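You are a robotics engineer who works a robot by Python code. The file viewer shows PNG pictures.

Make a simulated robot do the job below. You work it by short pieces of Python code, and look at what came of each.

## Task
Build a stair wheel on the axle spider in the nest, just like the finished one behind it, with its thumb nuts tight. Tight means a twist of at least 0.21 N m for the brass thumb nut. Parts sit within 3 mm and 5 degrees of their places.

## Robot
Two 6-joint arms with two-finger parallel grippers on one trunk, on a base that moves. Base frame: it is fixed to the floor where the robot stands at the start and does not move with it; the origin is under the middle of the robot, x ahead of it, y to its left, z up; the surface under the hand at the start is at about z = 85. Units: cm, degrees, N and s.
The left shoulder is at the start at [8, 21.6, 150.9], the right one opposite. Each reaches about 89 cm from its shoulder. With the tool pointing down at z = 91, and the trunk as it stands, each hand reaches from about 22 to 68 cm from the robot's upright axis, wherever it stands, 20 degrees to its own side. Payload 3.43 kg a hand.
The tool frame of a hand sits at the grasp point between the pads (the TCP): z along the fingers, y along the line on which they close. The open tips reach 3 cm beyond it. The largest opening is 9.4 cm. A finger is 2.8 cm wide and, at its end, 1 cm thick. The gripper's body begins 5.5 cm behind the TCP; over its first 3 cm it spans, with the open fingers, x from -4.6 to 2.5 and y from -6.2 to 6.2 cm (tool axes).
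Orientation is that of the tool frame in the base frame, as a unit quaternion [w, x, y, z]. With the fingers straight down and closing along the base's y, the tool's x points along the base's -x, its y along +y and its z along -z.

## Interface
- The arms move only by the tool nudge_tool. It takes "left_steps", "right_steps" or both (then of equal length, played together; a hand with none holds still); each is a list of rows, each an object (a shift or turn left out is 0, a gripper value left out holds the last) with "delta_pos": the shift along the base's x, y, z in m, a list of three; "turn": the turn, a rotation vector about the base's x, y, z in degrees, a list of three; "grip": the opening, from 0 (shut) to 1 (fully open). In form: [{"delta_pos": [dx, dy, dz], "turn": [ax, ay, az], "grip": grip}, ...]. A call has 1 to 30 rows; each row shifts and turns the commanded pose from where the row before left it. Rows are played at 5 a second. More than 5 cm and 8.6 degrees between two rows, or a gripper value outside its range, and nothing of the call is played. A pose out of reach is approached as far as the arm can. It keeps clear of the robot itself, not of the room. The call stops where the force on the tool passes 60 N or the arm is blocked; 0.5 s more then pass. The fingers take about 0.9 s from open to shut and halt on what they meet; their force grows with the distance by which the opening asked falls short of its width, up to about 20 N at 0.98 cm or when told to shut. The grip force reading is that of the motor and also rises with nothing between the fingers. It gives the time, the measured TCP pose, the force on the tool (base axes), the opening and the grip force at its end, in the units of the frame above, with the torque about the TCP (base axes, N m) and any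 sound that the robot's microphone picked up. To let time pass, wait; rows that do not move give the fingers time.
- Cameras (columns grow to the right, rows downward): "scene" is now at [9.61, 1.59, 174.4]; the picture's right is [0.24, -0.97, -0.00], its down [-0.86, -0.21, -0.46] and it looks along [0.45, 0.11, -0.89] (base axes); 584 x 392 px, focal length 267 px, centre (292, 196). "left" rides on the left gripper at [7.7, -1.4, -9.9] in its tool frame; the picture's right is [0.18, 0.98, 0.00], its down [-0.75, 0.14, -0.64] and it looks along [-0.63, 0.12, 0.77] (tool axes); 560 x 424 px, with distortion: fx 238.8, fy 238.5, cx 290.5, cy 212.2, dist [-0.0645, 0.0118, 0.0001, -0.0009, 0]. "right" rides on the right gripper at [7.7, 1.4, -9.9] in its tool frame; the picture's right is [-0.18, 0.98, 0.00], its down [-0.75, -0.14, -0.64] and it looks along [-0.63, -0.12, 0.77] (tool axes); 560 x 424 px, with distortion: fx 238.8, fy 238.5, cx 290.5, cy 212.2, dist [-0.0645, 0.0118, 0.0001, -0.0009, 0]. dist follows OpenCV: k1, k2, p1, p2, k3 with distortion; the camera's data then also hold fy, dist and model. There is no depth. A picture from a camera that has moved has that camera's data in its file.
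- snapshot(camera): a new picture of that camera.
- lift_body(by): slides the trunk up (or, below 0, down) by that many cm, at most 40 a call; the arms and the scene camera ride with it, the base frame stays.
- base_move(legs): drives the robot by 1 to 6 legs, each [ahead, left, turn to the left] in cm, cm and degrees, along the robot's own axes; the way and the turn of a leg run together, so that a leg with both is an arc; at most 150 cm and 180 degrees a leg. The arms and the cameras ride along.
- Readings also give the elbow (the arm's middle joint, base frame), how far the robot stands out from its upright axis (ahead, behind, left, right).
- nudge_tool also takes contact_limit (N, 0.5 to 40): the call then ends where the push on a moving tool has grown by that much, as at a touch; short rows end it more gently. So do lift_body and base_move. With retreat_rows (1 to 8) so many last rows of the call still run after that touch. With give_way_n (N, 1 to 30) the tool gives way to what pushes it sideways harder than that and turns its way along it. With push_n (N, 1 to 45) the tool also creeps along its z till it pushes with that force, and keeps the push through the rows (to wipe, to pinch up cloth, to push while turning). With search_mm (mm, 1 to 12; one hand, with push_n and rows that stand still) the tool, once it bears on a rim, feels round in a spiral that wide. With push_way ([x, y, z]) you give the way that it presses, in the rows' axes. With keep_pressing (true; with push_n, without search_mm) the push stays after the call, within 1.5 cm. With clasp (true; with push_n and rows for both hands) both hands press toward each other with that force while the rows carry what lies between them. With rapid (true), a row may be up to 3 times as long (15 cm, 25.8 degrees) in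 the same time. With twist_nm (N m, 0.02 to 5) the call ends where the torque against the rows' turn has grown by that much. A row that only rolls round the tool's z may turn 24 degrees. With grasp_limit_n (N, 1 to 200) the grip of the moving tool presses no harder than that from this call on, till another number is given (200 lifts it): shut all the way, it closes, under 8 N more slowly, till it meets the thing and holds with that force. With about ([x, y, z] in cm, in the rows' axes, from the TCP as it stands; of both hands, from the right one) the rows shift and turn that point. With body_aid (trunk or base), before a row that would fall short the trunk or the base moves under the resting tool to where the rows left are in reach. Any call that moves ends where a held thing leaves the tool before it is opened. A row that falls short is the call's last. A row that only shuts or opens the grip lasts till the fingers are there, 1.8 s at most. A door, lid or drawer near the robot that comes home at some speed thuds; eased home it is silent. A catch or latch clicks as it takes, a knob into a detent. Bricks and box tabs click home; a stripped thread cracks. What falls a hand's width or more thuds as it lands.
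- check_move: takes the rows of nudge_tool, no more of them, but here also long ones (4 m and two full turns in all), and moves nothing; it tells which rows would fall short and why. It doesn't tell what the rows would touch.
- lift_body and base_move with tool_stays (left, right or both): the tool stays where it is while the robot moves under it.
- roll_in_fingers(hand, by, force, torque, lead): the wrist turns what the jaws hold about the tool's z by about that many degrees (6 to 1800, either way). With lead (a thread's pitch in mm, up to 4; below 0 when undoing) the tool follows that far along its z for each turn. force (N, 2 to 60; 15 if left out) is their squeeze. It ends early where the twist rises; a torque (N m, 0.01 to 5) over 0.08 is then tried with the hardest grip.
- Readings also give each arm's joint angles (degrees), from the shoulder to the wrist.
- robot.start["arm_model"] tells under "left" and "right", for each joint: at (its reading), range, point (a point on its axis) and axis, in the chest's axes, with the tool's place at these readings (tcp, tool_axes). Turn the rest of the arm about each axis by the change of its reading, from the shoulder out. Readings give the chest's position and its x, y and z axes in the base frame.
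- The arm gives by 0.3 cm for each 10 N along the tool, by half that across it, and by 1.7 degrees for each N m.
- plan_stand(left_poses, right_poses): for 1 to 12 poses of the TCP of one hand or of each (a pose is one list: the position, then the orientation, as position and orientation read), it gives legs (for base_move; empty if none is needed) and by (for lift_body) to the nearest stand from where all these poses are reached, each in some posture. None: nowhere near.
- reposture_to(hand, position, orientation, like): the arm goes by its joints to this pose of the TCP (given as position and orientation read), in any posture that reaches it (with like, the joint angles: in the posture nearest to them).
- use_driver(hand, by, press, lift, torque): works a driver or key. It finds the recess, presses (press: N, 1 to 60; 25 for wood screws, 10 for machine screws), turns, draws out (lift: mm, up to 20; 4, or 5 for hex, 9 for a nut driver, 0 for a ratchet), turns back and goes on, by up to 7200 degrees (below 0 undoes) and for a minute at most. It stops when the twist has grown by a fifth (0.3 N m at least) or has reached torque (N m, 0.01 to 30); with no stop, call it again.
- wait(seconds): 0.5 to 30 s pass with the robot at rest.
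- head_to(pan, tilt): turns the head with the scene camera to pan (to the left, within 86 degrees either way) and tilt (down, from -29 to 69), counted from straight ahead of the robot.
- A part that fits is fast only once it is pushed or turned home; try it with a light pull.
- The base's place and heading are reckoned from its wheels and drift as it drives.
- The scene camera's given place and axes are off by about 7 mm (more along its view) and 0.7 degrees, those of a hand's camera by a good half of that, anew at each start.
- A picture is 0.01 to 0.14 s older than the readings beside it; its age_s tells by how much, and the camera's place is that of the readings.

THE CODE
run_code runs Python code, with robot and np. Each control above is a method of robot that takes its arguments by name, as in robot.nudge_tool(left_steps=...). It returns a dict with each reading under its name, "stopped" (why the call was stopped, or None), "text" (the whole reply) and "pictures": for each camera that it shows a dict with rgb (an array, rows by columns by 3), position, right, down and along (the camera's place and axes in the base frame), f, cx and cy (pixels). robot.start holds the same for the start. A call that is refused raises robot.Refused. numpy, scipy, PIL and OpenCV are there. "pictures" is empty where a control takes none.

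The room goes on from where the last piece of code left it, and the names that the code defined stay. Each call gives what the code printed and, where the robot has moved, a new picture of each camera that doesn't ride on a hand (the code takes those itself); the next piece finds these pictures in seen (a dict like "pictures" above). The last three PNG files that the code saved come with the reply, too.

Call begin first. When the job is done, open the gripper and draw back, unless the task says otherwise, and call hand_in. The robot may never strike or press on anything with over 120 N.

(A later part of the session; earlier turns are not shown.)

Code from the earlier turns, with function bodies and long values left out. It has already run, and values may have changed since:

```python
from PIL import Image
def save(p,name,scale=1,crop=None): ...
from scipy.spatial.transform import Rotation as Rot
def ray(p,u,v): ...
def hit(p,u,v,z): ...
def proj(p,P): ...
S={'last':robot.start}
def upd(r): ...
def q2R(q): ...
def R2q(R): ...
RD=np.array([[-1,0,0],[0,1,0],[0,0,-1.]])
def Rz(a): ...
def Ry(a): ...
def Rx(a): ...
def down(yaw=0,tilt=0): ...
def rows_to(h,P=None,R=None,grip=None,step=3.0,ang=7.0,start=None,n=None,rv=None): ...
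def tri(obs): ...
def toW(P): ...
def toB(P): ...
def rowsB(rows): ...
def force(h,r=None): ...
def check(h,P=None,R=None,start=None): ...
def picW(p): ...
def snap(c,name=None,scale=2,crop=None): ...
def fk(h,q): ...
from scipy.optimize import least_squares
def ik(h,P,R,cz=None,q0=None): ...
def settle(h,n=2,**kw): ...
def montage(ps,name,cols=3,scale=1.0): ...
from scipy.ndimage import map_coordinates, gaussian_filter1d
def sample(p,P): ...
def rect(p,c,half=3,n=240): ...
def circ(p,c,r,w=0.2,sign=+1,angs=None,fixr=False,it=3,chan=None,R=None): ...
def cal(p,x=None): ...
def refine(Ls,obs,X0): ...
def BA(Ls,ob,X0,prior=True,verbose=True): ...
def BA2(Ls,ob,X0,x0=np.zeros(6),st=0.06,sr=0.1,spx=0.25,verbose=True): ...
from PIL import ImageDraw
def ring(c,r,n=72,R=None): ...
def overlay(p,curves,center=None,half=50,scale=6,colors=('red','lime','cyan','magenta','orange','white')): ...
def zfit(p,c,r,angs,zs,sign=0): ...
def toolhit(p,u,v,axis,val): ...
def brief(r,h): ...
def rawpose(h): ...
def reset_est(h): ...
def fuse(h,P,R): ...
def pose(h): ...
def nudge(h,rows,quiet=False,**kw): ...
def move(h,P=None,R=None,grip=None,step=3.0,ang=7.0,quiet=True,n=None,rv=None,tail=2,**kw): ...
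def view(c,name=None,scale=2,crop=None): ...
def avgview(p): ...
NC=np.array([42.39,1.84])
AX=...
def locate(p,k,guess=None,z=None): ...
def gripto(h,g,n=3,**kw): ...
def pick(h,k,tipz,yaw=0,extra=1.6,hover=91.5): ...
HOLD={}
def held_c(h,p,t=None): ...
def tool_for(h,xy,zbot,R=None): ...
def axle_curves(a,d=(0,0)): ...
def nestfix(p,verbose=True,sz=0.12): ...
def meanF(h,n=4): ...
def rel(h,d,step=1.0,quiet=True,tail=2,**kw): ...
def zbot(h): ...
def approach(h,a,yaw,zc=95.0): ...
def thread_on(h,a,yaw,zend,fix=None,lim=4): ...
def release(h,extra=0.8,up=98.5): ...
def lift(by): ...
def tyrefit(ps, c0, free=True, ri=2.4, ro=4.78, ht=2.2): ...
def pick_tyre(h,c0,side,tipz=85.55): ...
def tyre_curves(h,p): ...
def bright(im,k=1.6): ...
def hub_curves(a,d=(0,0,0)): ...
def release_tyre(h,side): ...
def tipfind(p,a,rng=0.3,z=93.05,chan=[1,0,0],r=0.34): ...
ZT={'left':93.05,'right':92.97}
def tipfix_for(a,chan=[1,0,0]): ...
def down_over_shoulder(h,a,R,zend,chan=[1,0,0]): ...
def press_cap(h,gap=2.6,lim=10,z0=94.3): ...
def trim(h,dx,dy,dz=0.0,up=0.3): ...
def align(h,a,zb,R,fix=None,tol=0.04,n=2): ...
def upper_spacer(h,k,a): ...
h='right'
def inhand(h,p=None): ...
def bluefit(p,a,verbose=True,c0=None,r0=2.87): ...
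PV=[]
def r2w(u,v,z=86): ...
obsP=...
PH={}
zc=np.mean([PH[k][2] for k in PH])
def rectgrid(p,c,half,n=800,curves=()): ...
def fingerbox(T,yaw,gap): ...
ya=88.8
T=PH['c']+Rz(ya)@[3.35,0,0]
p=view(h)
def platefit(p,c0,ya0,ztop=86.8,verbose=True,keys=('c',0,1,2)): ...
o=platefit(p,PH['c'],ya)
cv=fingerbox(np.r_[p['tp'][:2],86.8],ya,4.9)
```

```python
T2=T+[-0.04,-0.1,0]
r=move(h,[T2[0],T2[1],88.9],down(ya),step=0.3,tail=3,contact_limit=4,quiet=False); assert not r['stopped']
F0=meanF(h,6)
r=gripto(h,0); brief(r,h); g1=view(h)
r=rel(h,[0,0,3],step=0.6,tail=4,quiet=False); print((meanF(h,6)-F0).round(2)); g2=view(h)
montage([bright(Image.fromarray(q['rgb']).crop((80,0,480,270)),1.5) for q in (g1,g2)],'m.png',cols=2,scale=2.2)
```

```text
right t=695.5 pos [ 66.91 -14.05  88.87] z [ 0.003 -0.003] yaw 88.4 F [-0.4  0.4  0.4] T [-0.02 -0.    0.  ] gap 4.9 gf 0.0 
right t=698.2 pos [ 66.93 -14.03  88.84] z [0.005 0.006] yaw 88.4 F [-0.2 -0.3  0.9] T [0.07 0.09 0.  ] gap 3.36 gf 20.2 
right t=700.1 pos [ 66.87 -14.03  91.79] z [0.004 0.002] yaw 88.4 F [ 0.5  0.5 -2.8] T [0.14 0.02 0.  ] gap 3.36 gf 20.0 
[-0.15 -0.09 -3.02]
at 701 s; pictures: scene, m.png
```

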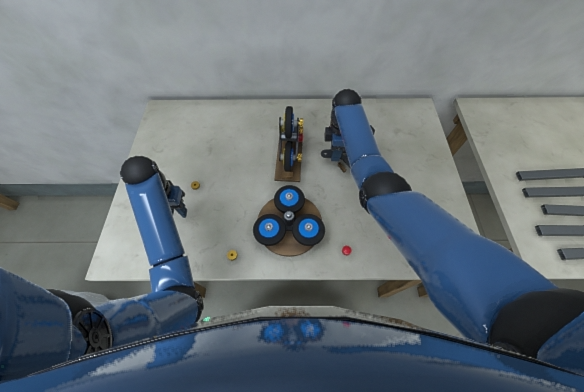

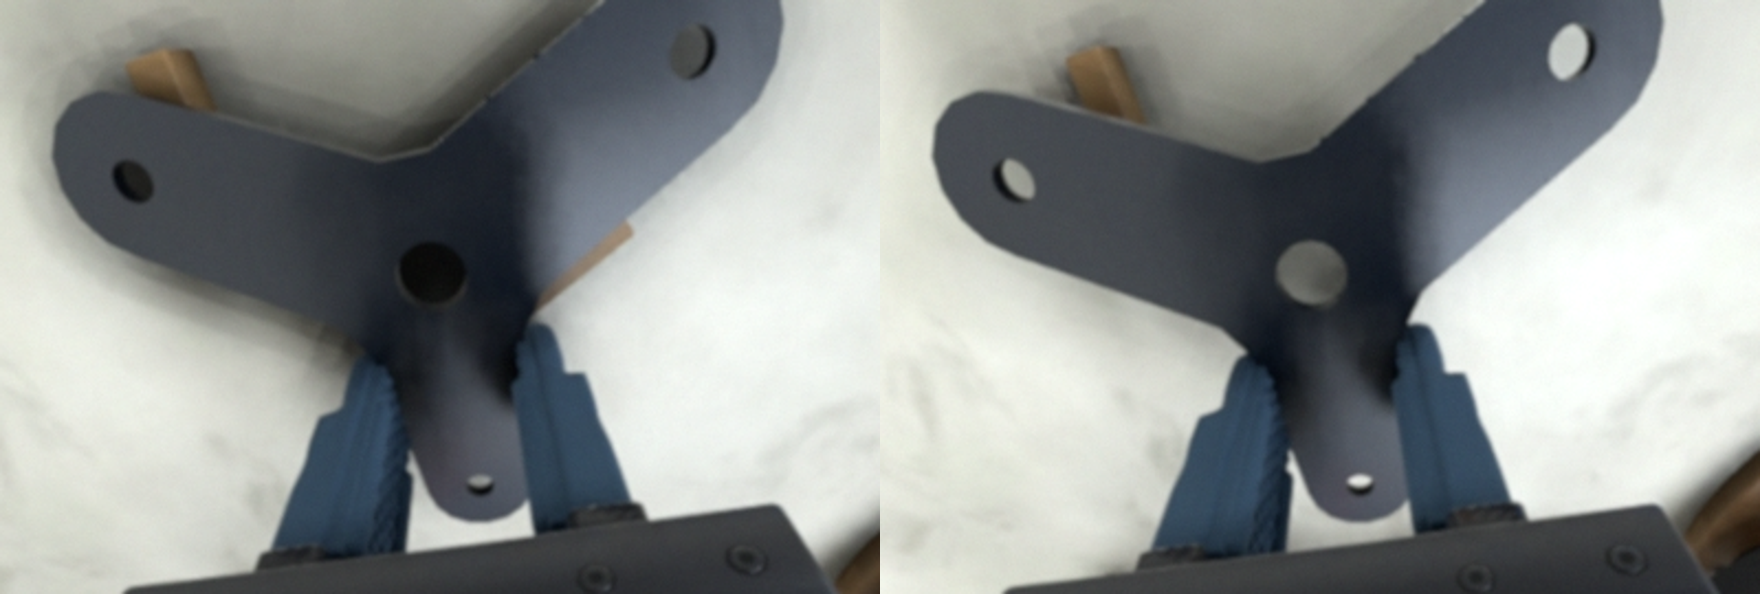

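```python
topz=g1['tp'][2]-86.8; print(topz)
move(h,[60,-26,93],step=1.5)
move(h,[54,-30,92],down(0.3),step=1.5,ang=5)
lift(10)
move(h,[52,-26,99],down(0.3),step=1.5,tail=4); g3=view(h)
def edgepts(p,c,r,R=np.eye(3),w=0.35,step=10,sign=-1,chan=(1/3,1/3,1/3),thr=1.0):
    A=np.radians(np.arange(0,360,step)); rr=np.linspace(max(0.02,r-w),r+w*0.6,41)
    U=np.stack([np.cos(A),np.sin(A),0*A],1)@R.T; P=c+U[:,None,:]*rr[None,:,None]
    g=sign*gaussian_filter1d(sample(p,P)@np.array(chan),1.5,axis=1,order=1,mode='nearest'); out=[]
    for i in range(len(A)):
        j=g[i].argmax()
        if 1<=j<40 and g[i,j]>thr:
            den=g[i,j-1]-2*g[i,j]+g[i,j+1]; dj=0.5*(g[i,j-1]-g[i,j+1])/den if den<0 else 0
            out.append(proj(p,c+U[i]*(rr[j]+dj*(rr[1]-rr[0])))[0])
    return out
HM={'C':np.zeros(3),'AF':np.array([6.82,0,0]),'AL':Rz(120)@[6.82,0,0],'AR':Rz(240)@[6.82,0,0]}
def plate_pose(p,x):
    """x: centre (tool x,y,z of top face), yaw, tilt a, tilt b -> world centre, rotation"""
    return p['tp']+p['tR']@x[:3], p['tR']@RD.T@Rot.from_euler('zxy',x[3:6],degrees=True).as_matrix()
def plate_inhand(p,x0,free_tilt=True):
    c,Rp=plate_pose(p,x0); data=[]
    for k,m in HM.items():
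        for uv in edgepts(p,c+Rp@(m-[0,0,0.2]),0.8 if k=='C' else 0.42,Rp): data.append((k,*ray(p,*uv)))
    def f(x):
        c,Rp=plate_pose(p,x); res=[]
        for k,o,d in data:
            o=Rp.T@(o-c)-HM[k]; d=Rp.T@d
            res.append(max(np.linalg.norm((o+d*(z-o[2])/d[2])[:2]) for z in(0,-x[8]))-(x[7] if k=='C' else x[6]))
        return np.r_[res,(x[2]-topz)*0.1,(x[8]-0.4)*0.5,x[4:6]*(0.01 if free_tilt else 1)]
    s=least_squares(f,np.r_[x0[:6],0.44,0.83,0.4],loss='soft_l1',f_scale=0.015)
    print('plate',s.x.round(3),'n',len(data),'res',np.median(abs(s.fun)).round(4)); return s.x
x0=np.array([3.3,0,topz,0,0,0])
for q in (g2,g3):
    xp=plate_inhand(q,x0); xp=plate_inhand(q,xp); xq=plate_inhand(q,xp,False)
def plate_curves(p,x):
    c,Rp=plate_pose(p,x); return [ring(c+Rp@m,x[7] if k=='C' else x[6],36,Rp) for k,m in HM.items()]
overlay(g3,plate_curves(g3,xp),center=plate_pose(g3,xp)[0],half=160,scale=4).save('l.png')
```

```text
2.088578779481068
chest 150.7 None [ 43.9  36.1 102.9] [ 54.  -30.3 101.8]
plate [ 3.456  0.019  2.144 -0.068  0.229 -0.022  0.442  0.846  0.367] n 144 res 0.0086
plate [ 3.452  0.011  2.128 -0.03   0.407  0.289  0.448  0.856  0.423] n 144 res 0.0063
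plate [ 3.454  0.023  2.134 -0.083  0.004  0.108  0.449  0.855  0.429] n 144 res 0.0072
plate [ 3.456  0.02   2.143 -0.091  0.162 -0.041  0.441  0.847  0.379] n 144 res 0.0068
plate [ 3.452  0.017  2.125 -0.102  0.203  0.251  0.449  0.859  0.446] n 144 res 0.0065
plate [ 3.455  0.023  2.127 -0.122  0.002  0.1    0.45   0.859  0.451] n 144 res 0.0076
at 712 s; pictures: scene, l.png
```

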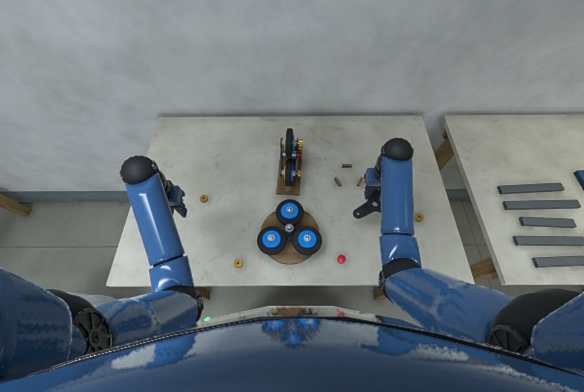

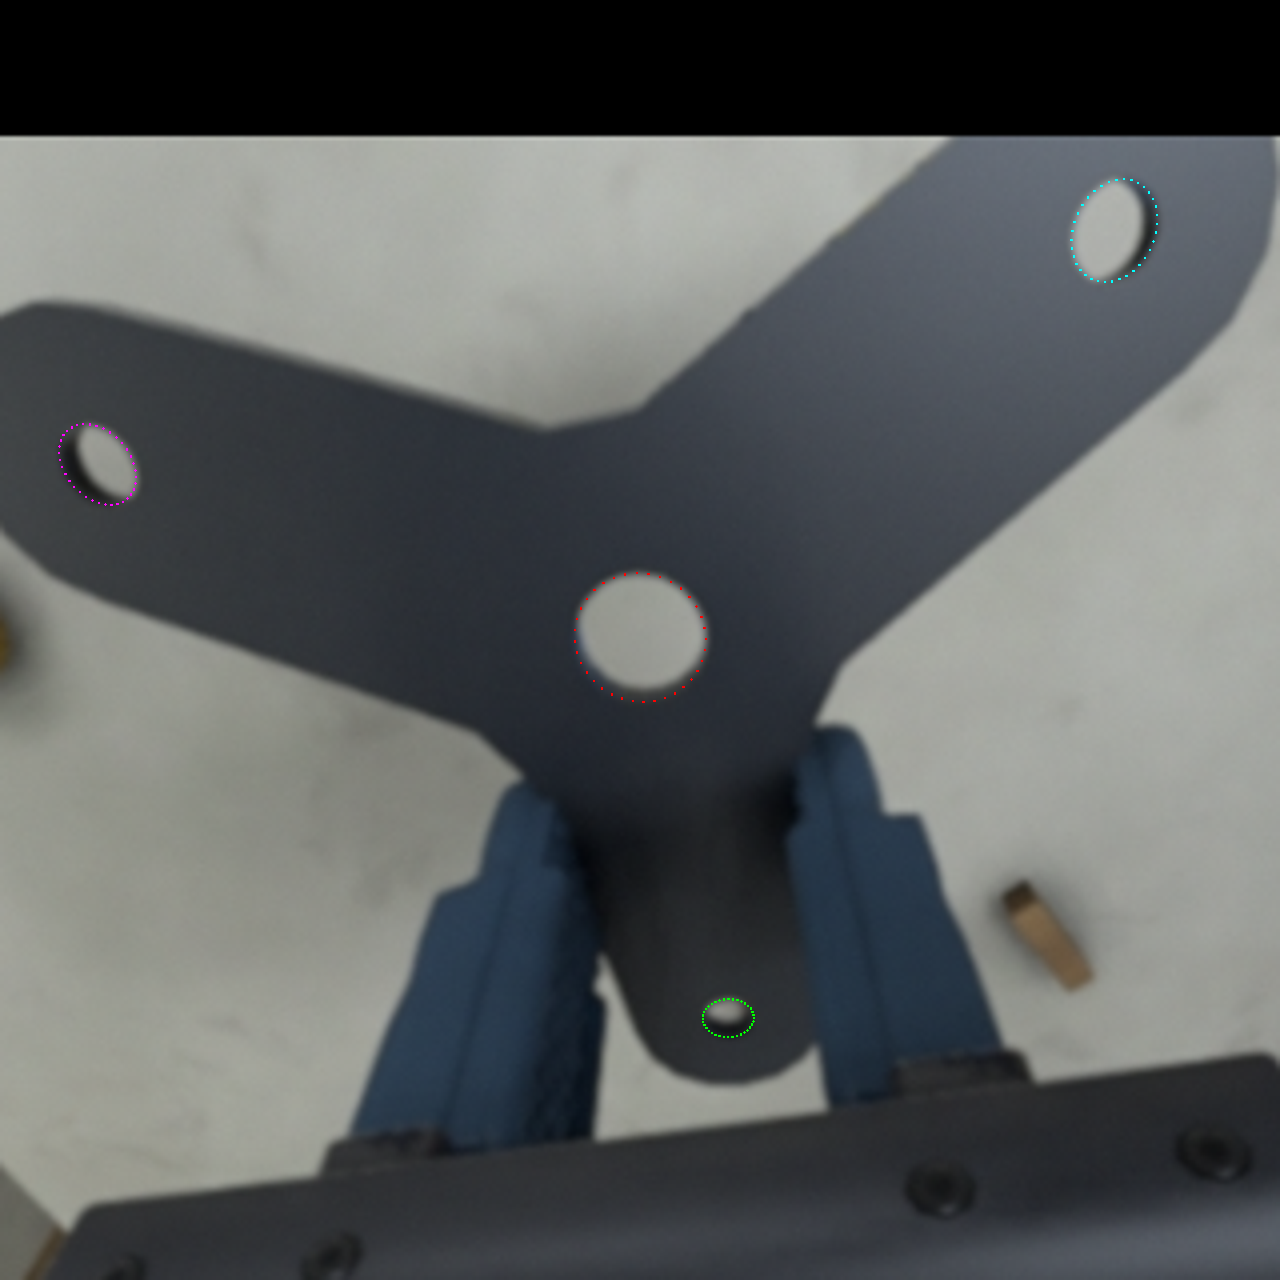

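```python
xp=np.array([3.454,0.02,2.13,-0.1,0.1,0.12,0.45,0.86,0.4])
AX0={'C':NC.copy(),**{k:NC+(Rz(0.3)@HM[k])[:2] for k in('AF','AL','AR')}}
def plate_target(cxy,yaw,zb):
    Rp=Rz(yaw); tR=Rp@Rot.from_euler('zxy',xp[3:6],degrees=True).as_matrix().T@RD
    return np.array([cxy[0],cxy[1],zb+0.4])-tR@xp[:3],tR
def rigid(pts):
    ks=list(pts); 
    f=lambda x:np.concatenate([x[:2]+(Rz(x[2])@HM[k])[:2]-pts[k] for k in ks]+[[(x[2]-0.3)*0.01]])
    s=least_squares(f,[*NC,0.3]); return s.x,s.fun.round(3)
def spiderfit(p):
    pts={}
    for a in('AF','AL','AR'):
        d=bluefit(p,a)
        if d is not None: pts[a]=AX[a]+d[:2]
    x,res=rigid(pts); print('spider',x.round(3),res); return x
cS=np.array([*NC+[0,0.05],0.3])
Tt,Rt=plate_target(cS[:2],cS[2],96.0); move(h,Tt,Rt,step=1.5)
Tt,Rt=plate_target(cS[:2],cS[2],94.0); move(h,Tt,Rt,step=0.5,tail=5)
p=view(h); cS=spiderfit(p); c,Rp=plate_pose(p,xp); print(c,np.degrees(np.arctan2(Rp[1,0],Rp[0,0])),Rp[2])
def tips_curves(x,z): return [ring(np.r_[x[:2]+(Rz(x[2])@m)[:2],z+(0.12 if k=='C' else 0)],0.68 if k=='C' else .33,36) for k,m in HM.items()]
bright(overlay(p,plate_curves(p,xp)+tips_curves(cS,ZT[h]),center=c,half=160,scale=4,colors=('red',)*4+('lime',)*4),1.3).save('l.png')
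```

```text
blue AR [-0.068  0.051] r 2.867 n 31 res 0.004
spider [42.322  1.991  0.3  ] [ 0. -0. -0.]
[42.42362835  1.92823916 94.37477151] 0.5724369575637951 [0.00131982 0.00003085 0.99999913]
at 719 s; pictures: scene, l.png
```

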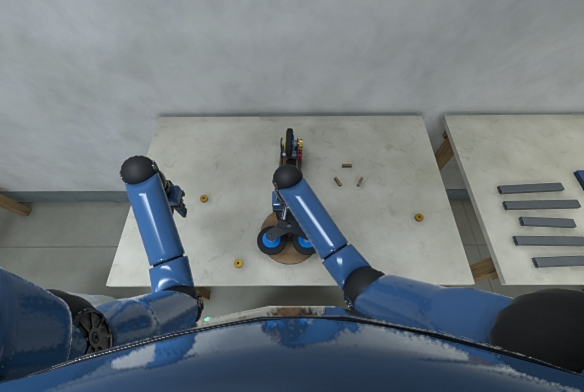

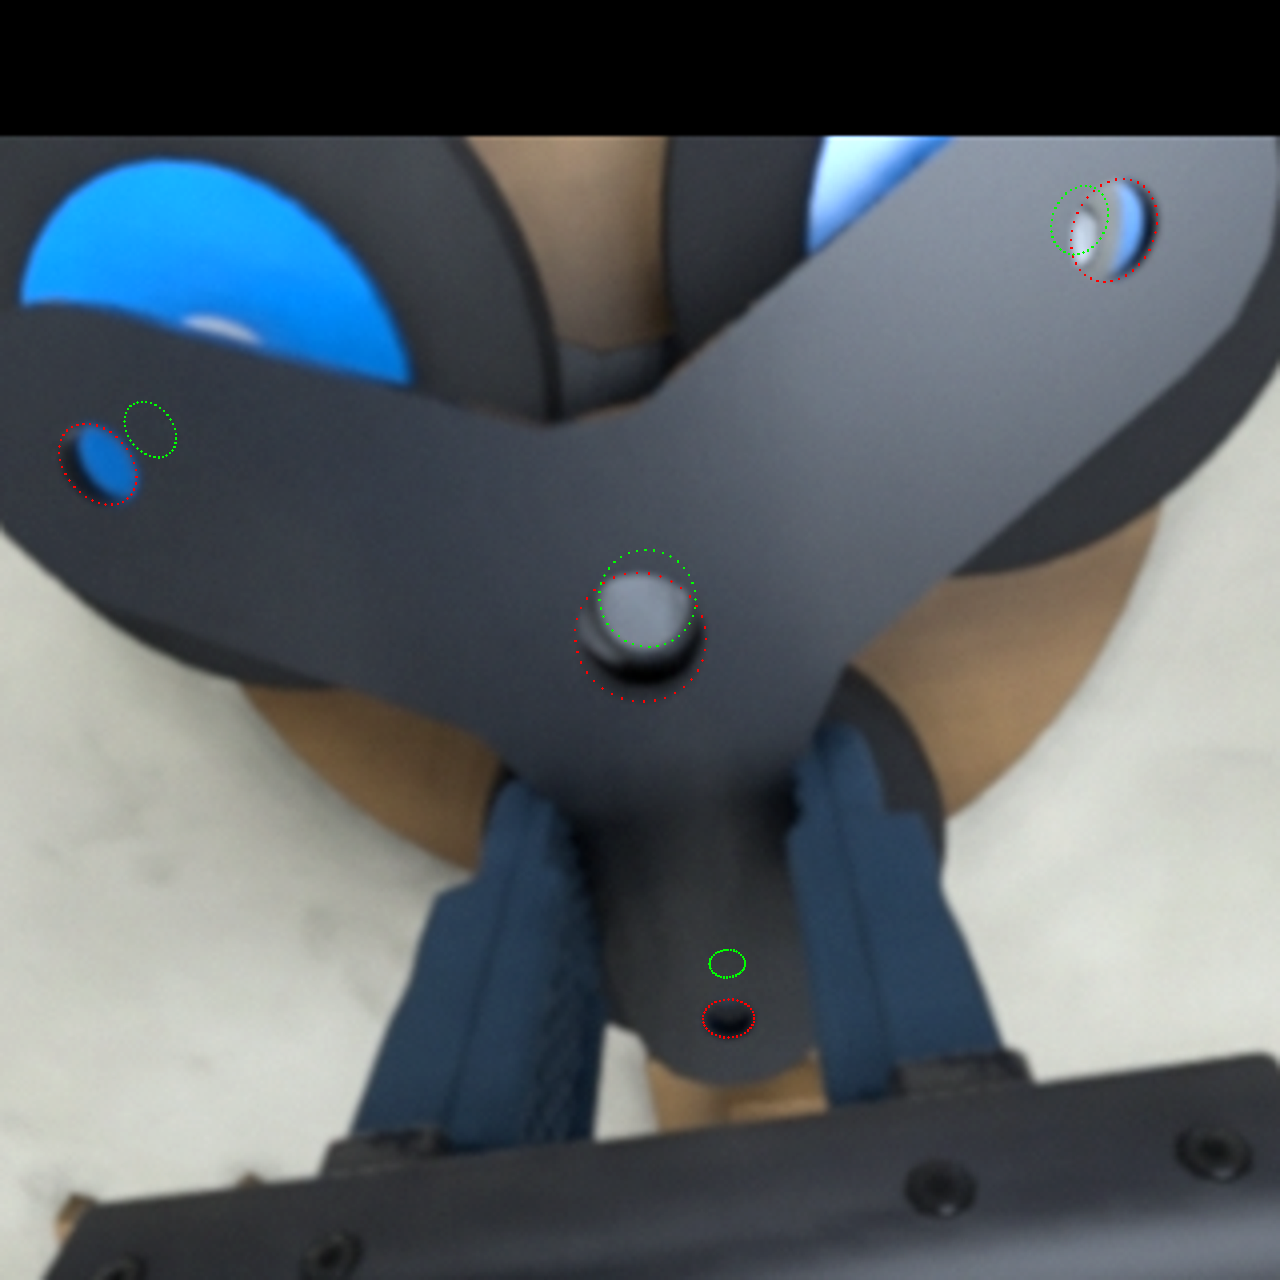

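```python
Tt,Rt=plate_target([42.41,1.92],0.1,93.42); move(h,Tt,Rt,n=4,tail=5,contact_limit=3,quiet=False)
p=view(h); c,Rp=plate_pose(p,xp); yw=np.degrees(np.arctan2(Rp[1,0],Rp[0,0])); print(c,yw)
def plate_tiles(p,name='m.png'):
    c,Rp=plate_pose(p,xp); yw=np.degrees(np.arctan2(Rp[1,0],Rp[0,0])); x=np.r_[c[:2],yw]
    pc_=plate_curves(p,xp); tc=tips_curves(x,ZT[h])
    montage([bright(overlay(p,[a,b],half=24,scale=9),1.5) for a,b in zip(pc_,tc)],name,cols=4)
plate_tiles(p); print(bluefit(p,'AR'),bluefit(p,'AL'))
```

```text
right t=720.5 pos [45.73  2.05 95.93] z [ 0.005 -0.011] yaw 0.2 F [ 0.6 -0.3 -3. ] T [ 0.01 -0.1  -0.03] gap 3.36 gf 20.3 
[42.37266724  1.96830075 93.81026755] 0.12177289599100972
blue AR [-0.147  0.047] r 2.868 n 34 res 0.004
[-0.14654815  0.04682261  0.        ] None
at 721 s; pictures: scene, m.png
```

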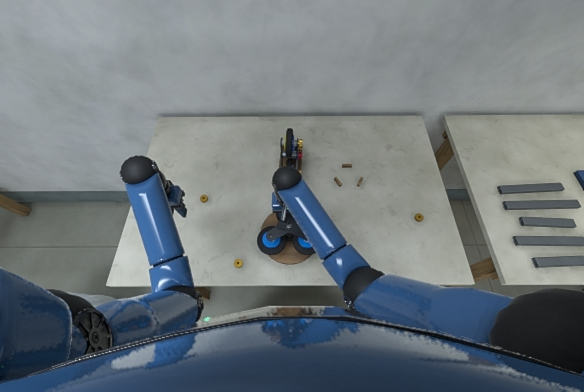

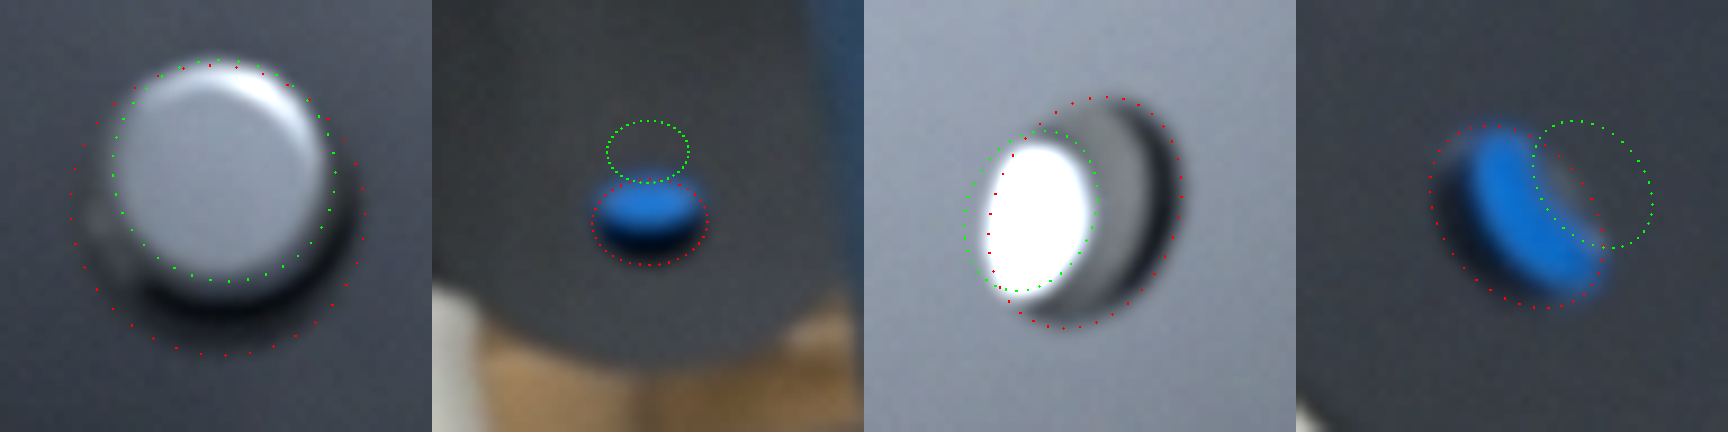

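```python
Tt,Rt=plate_target(c[:2]+[0.02,-0.015],yw-0.35,93.42); move(h,Tt,Rt,n=2,tail=3)
r=rel(h,[0,0,-1.9],step=0.12,contact_limit=4,quiet=False); print(meanF(h).round(2))
p=view(h); c,Rp=plate_pose(p,xp); print(c-[0,0,.4]); plate_tiles(p); save(p,'l.png',2)
```

```text
right t=725.5 pos [45.91  1.94 94.35] z [ 0.    -0.002] yaw -0.3 F [-0.7  0.1 -2.7] T [ 0.01 -0.13  0.  ] gap 3.36 gf 19.7 STOP:stopped in row 17 (right hand): the force on the tool changed by as much as was asked; the
[-1.42 -0.28 -2.16]
[42.42819305  2.07505881 91.81915504]
at 726 s; pictures: scene, m.png, l.png
```

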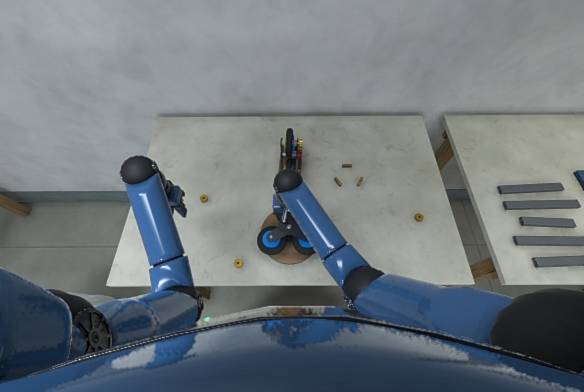

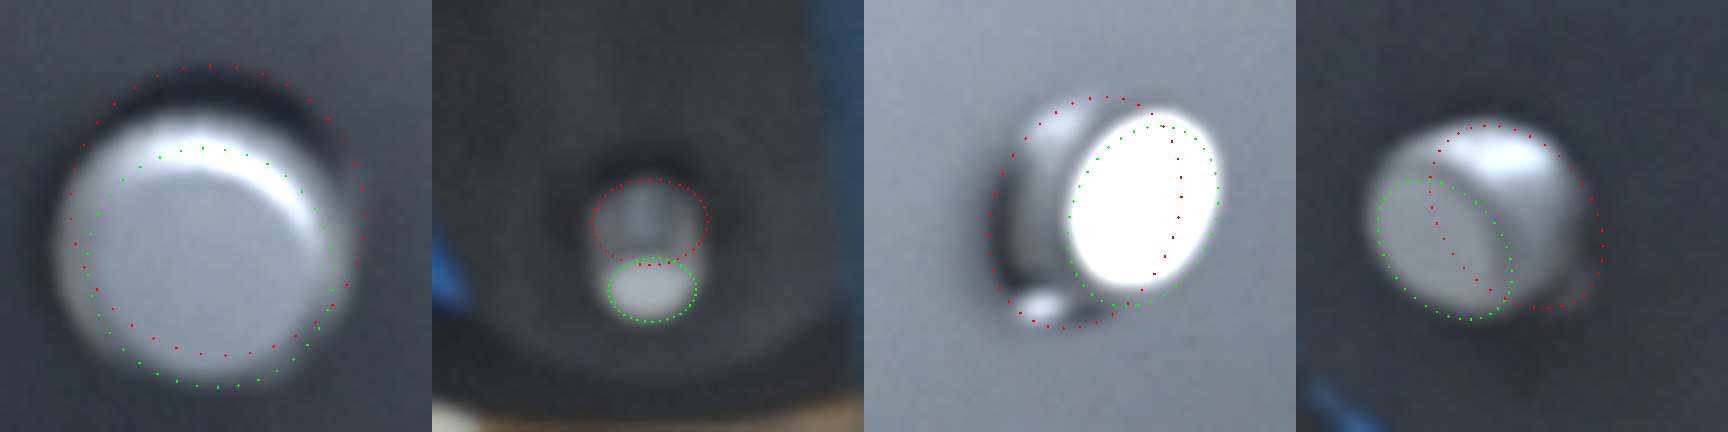

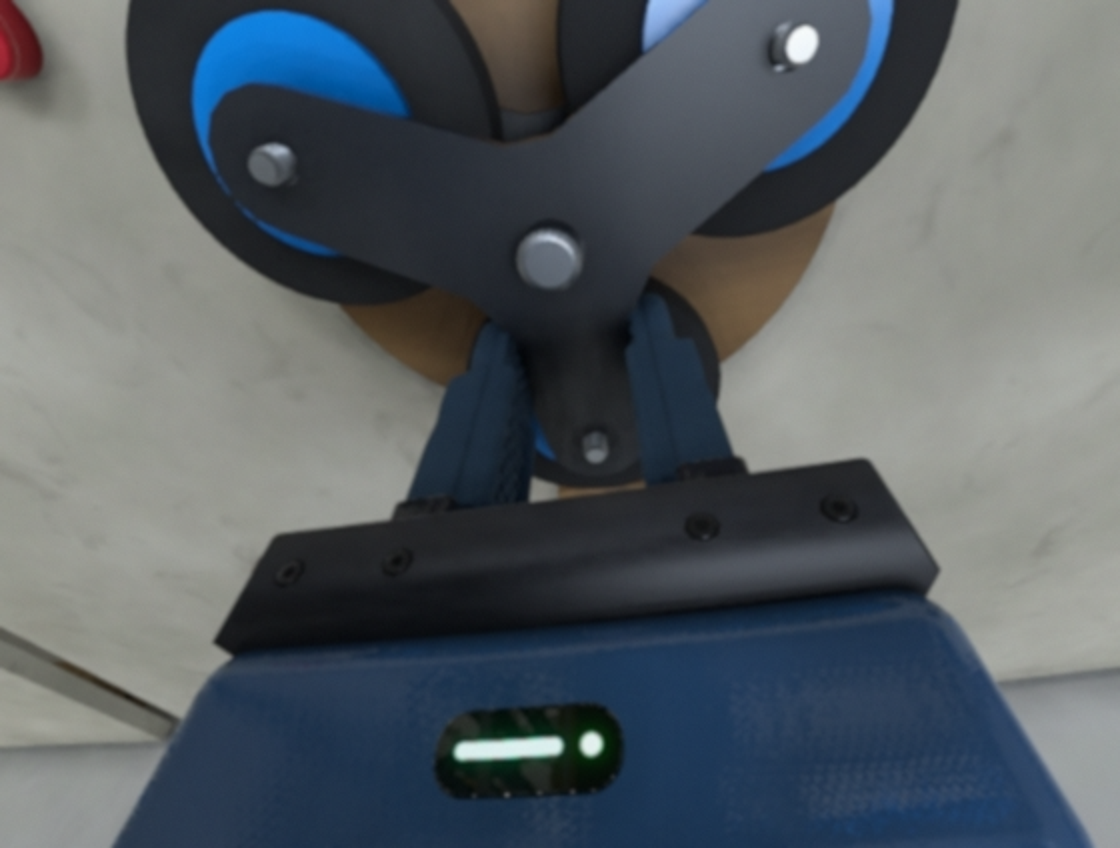

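```python
gripto(h,4.9/9.4); P=pose(h)[0]; move(h,[P[0],P[1],99],step=1)
move(h,[40,-1,99],down(0),tail=4); p=view(h); save(p,'l.png',2)
for a in ('AR','AL','AF'): print(a,bluefit(p,a,r0=2.93),tipfind(p,a,z=ZT[h],chan=[.33,.33,.33]))
move(h,[46,-38,98.5])
p=pick(h,'nut1',85.5); p,c=inhand(h,p)
rel(h,[0,0,4],tail=3); p,c=inhand(h)
overlay(p,[ring(c,.41),ring(c,1.5),ring(c-[0,0,0.9],1.5)],half=60,scale=7).save('r.png')
```

```text
AR None (array([-0.3 ,  0.12,  0.  ]), np.float64(5.505916280539583))
AL None (array([0.08, 0.02, 0.  ]), np.float64(7.843551898390342))
AF None (array([ 0.1, -0.2,  0. ]), np.float64(5.103437119241498))
found [ 48.51 -44.76  86.4 ] 0.406 0.007
low [ 48.49 -44.77  86.4 ] 0.41 0.007 tool [ 48.54 -44.73  88.47]
right t=739.7 pos [ 48.58 -44.81  88.38] z [-0.002 -0.004] yaw 0.0 F [-0.2 -0.   0.8] T [0.01 0.03 0.  ] gap 2.88 gf 19.9 
in hand [-0.056  0.026  2.046] 0.41 0.01
in hand [-0.086  0.013  2.046] 0.38 0.02
at 741 s; pictures: scene, l.png, r.png
```

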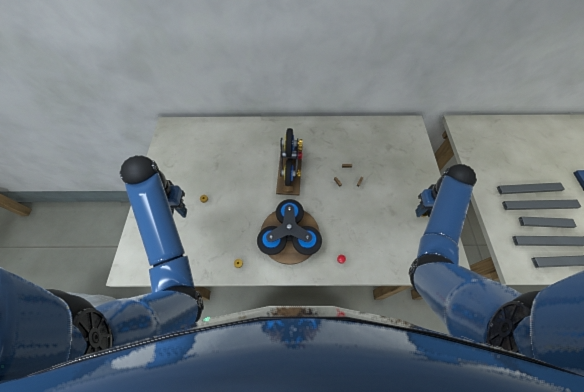

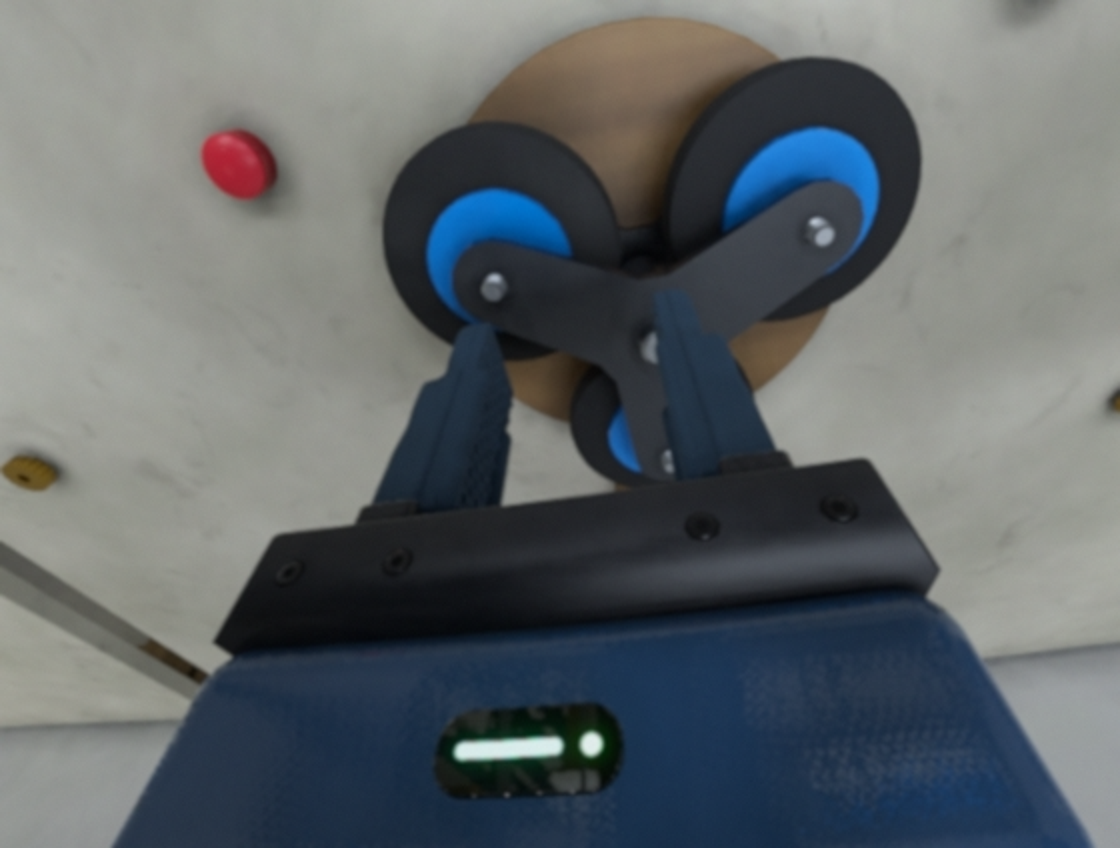

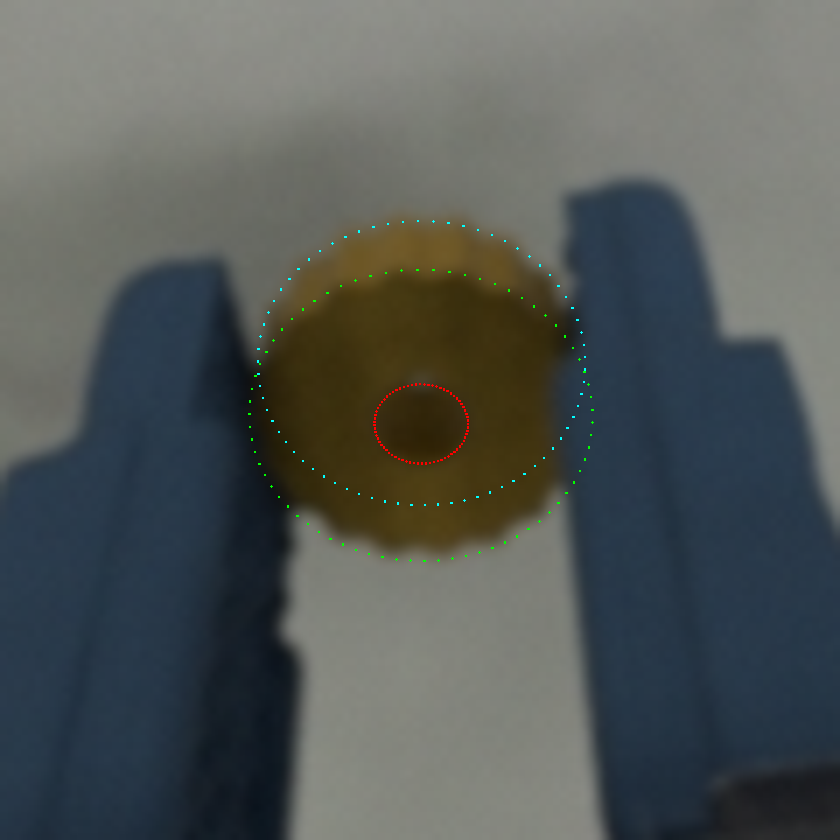

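```python
HOLD[h]['t'][:2]=[-0.05,0.026]
def bluefit(p,a,verbose=True,c0=None,r0=None,wr=3.0):
    c0=AX[a] if c0 is None else c0; r0=r0 or 2.91
    A=np.radians(np.arange(0,360,3)); rr=np.linspace(r0-0.8,r0+0.8,81)
    P=np.stack([c0[0]+np.cos(A)[:,None]*rr,c0[1]+np.sin(A)[:,None]*rr,np.full((len(A),81),90.55)],-1)
    s=sample(p,P); g=-gaussian_filter1d(s[...,2],2.0,axis=1,order=1,mode='nearest'); j=g.argmax(1); D=[]; Q0=[]
    for i in range(len(A)):
        if not 15<j[i]<65: continue
        ins=s[i,j[i]-13]; out=s[i,j[i]+15]
        den=g[i,j[i]-1]-2*g[i,j[i]]+g[i,j[i]+1]; dj=0.5*(g[i,j[i]-1]-g[i,j[i]+1])/den if den<0 else 0
        Pe=P[i,j[i]]+dj*(P[i,1]-P[i,0]); uv=proj(p,Pe)[0]
        if ins[2]-ins[0]>55 and ins[2]>95 and out[2]-out[0]<18 and out.max()<85 and 4<uv[1]<420 and 4<uv[0]<555: D.append(ray(p,*uv)); Q0.append(Pe)
    S['bluepts']=np.array(Q0)
    if len(D)<12: return None
    Oo=np.array([d[0] for d in D]); Dd=np.array([d[1] for d in D])
    def f(x):
        zs=np.array([90.3,90.47,90.65]); Q=Oo[:,None,:]+Dd[:,None,:]*((zs[None,:]-Oo[:,2:3])/Dd[:,2:3])[:,:,None]
        return np.r_[np.linalg.norm(Q[...,:2]-x[:2],axis=2).min(1)-x[2],(x[2]-r0)*wr*np.ones(3)]
    s_=least_squares(f,[c0[0],c0[1],r0],loss='soft_l1',f_scale=0.02)
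    if verbose: print('blue',a,(s_.x[:2]-AX[a]).round(3),'r',s_.x[2].round(3),'n',len(D),'res',np.median(abs(s_.fun)).round(3))
    return np.r_[s_.x[:2]-AX[a],0]
def nutshot(p,a,d,half=60,scale=6):
    d=np.zeros(3) if d is None else d
    cb=p['tp']+p['tR']@np.array([*HOLD[h]['t'][:2],HOLD[h]['bot']])
    return bright(overlay(p,[ring(np.r_[AX[a]+d[:2],ZT[h]],.33,36),ring(held_c(h,p),.41,36),S['bluepts'] if len(S['bluepts'])>1 else ring(cb,.1)],half=half,scale=scale),1.3)
R=down(0)
move(h,tool_for(h,AX['AR'],97.5,R),R,tail=4); p=view(h); d=bluefit(p,'AR'); bluefit(p,'AR',wr=0.01); bluefit(p,'AL',wr=0.01); i1=nutshot(p,'AR',d,50,8)
move(h,tool_for(h,AX['AR']+[2.2,0],93.5,R),R,tail=4); p=view(h); d=bluefit(p,'AR'); bluefit(p,'AR',wr=0.01); i2=nutshot(p,'AR',d,50,8)
montage([i1,i2],'m.png',cols=2)
```

```text
blue AR [-0.024  0.126] r 2.923 n 77 res 0.009
blue AR [-0.018  0.129] r 2.93 n 77 res 0.008
blue AL [-0.023  0.225] r 2.85 n 61 res 0.011
blue AR [-0.012  0.115] r 2.921 n 71 res 0.009
blue AR [-0.004  0.118] r 2.928 n 71 res 0.007
at 746 s; pictures: scene, m.png
```

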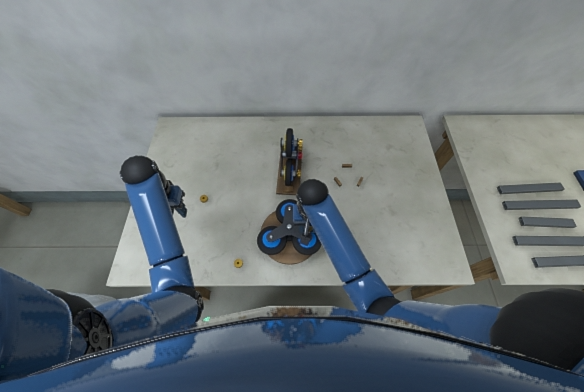

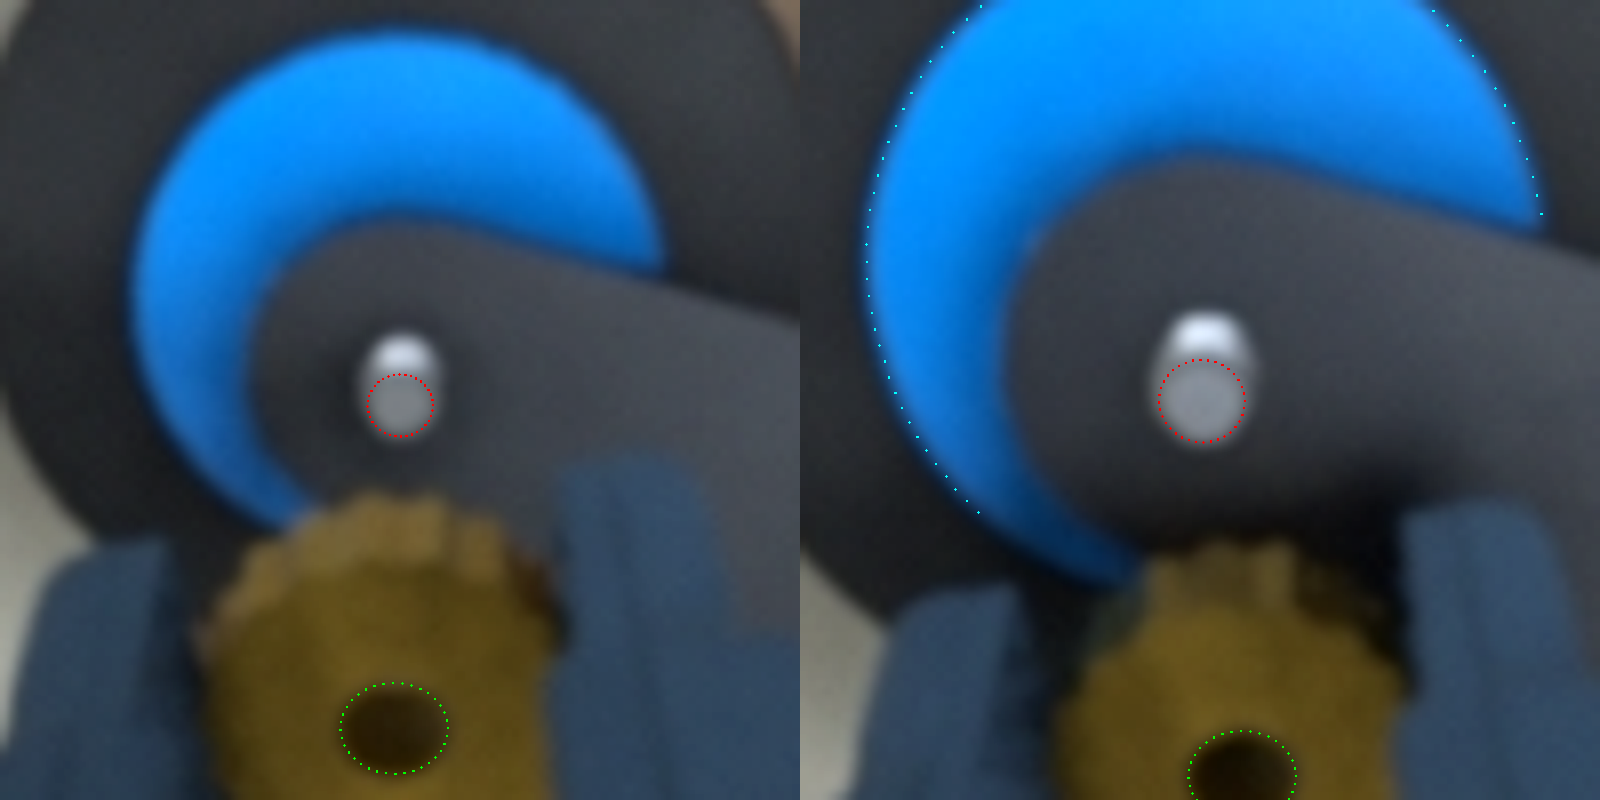

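```python
AX['AR']=AX['AR']+d[:2]
def nut_seat(h,a,R):
    move(h,tool_for(h,AX[a],93.4,R),R,step=0.8,tail=3)
    p,d=align(h,a,93.4,R,lambda p:bluefit(p,a),n=3,tol=0.035); i1=nutshot(p,a,d)
    r=rel(h,[0,0,-1.0],step=0.08,contact_limit=2.5,quiet=False); print('zbot',zbot(h),meanF(h).round(2))
    p=view(h); d=bluefit(p,a); print('err',(tool_for(h,AX[a]+d[:2],93,R)-pose(h)[0])[:2]); i2=nutshot(p,a,d)
    montage([i1,i2],'m.png',cols=2)
nut_seat(h,'AR',R)
print(S['last']['text'])
```

```text
blue AR [-0.043  0.006] r 2.923 n 60 res 0.012
  err [-0.042 -0.005]
blue AR [-0.056 -0.046] r 2.917 n 60 res 0.009
  err [-0.046 -0.035]
blue AR [-0.062 -0.001] r 2.916 n 59 res 0.011
  err [0.014 0.059]
right t=755.8 pos [38.84 -3.95 96.21] z [0.002 0.   ] yaw 0.0 F [ 0.1 -0.5 -3.6] T [ 0.04 -0.03  0.03] gap 2.88 gf 19.7 STOP:stopped in row 10 (right hand): the force on the tool changed by as much as was asked; the
zbot 92.76371011915508 [-1.03 -0.52 -2.19]
blue AR [ 0.037 -0.076] r 2.926 n 59 res 0.01
err [ 0.05226527 -0.02113269]
clock: 756.6
left_position: [65.26, 54.09, 102.92]
left_orientation: [0.001, 0.116, 0.993, 0.0]
left_wrist_force: [0.2, -0.9, -0.2]
left_mean force: [-0.11, 0.11, 0.07]
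left_torque: [0.01, 0.01, -0.01]
left_finger_gap: 3.0
left_gripper_force: 0.2
left_joint angles: [21.6, 6.7, 0.0, 105.1, 0.0, -111.8, -21.2]
left_elbow: [34.68, 49.85, 115.11]
right_position: [50.88, 16.52, 96.21]
right_orientation: [0.001, 0.12, 0.993, 0.0]
right_wrist_force: [-1.9, -0.2, -2.0]
right_mean force: [-1.12, -0.26, -2.19]
right_torque: [0.02, -0.01, 0.01]
right_finger_gap: 2.88
right_gripper_force: 19.8
right_joint angles: [-29.4, 0.0, 0.0, 100.8, -0.1, -100.7, 29.4]
right_elbow: [20.28, 7.97, 114.44]
right joints allow a turn about the tool's z of: [140.0, -200.0]
trunk travel left (down, up): [-83.8, 0.2]
robot x, y, heading: [14.1, 29.63, -13.8]
stands out: [49.0, 39.9, 40.8, 34.2]
chest position: [14.04, 29.79, 150.59]
chest axes: [[0.9712, -0.2382, -0.0002], [0.2382, 0.9712, 0.0], [0.0002, -0.0001, 1.0]]
head pan, tilt: [-0.1, 62.1]
at 757 s; pictures: scene, m.png
```

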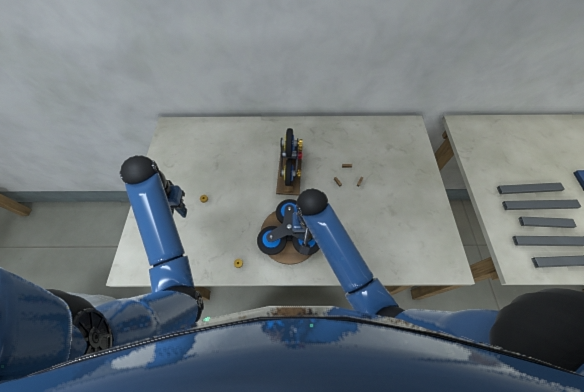

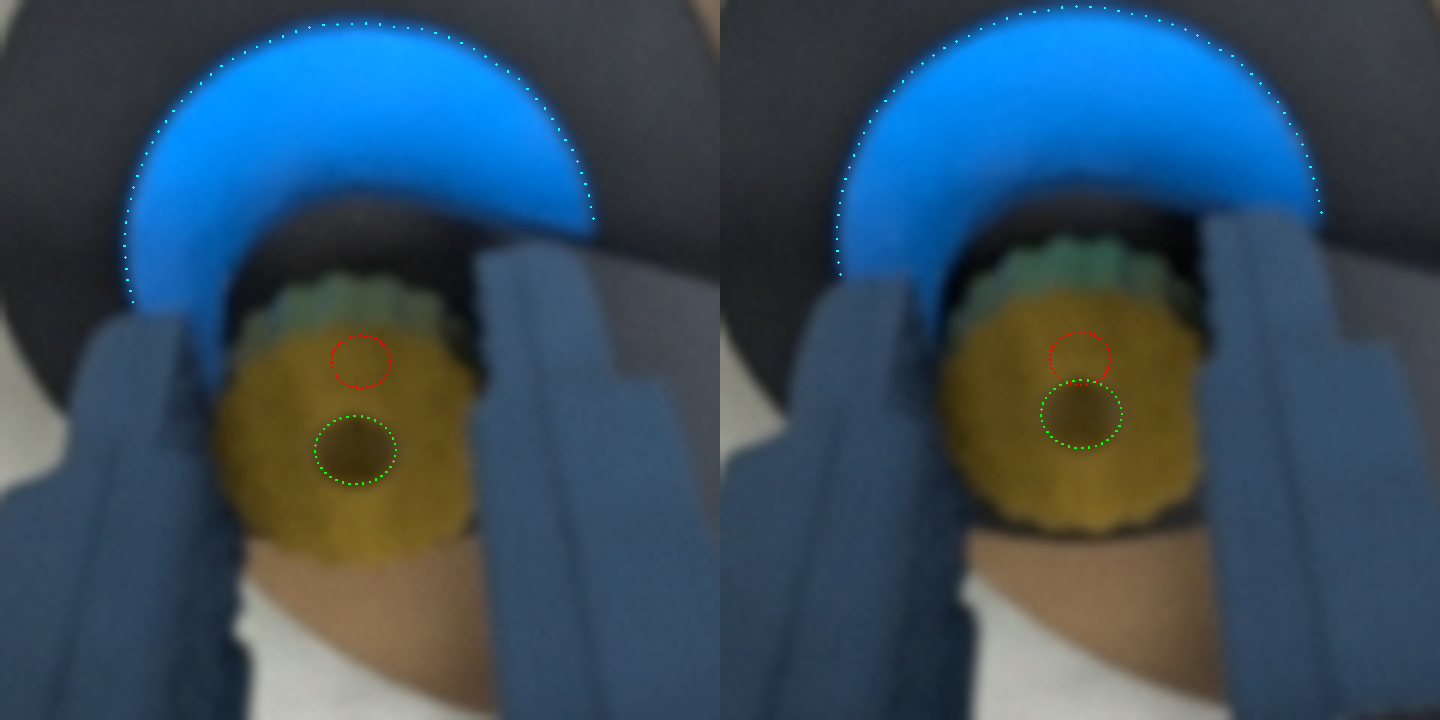

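```python
def spin(h,deg,dz=None,per=12,**kw):
    n=int(np.ceil(abs(deg)/per)); dz=-0.125*deg/360 if dz is None else dz
    z=pose(h)[1][:,2]
    return nudge(h,[{'delta_pos':[0,0,dz/n/100],'turn':(z*deg/n).tolist()}]*n+[{}]*3,**kw)
r=spin(h,125,dz=-0.15,twist_nm=0.1); print(meanF(h).round(2))
p=view(h); save(p,'l.png',2)
```

```text
right t=759.5 pos [38.95 -3.94 96.1 ] z [ 0.003 -0.001] yaw -125.1 F [1.9 0.3 1.1] T [-0.   -0.02  0.04] gap 2.88 gf 19.8 
[ 3.26 -0.45  0.17]
at 760 s; pictures: scene, l.png
```

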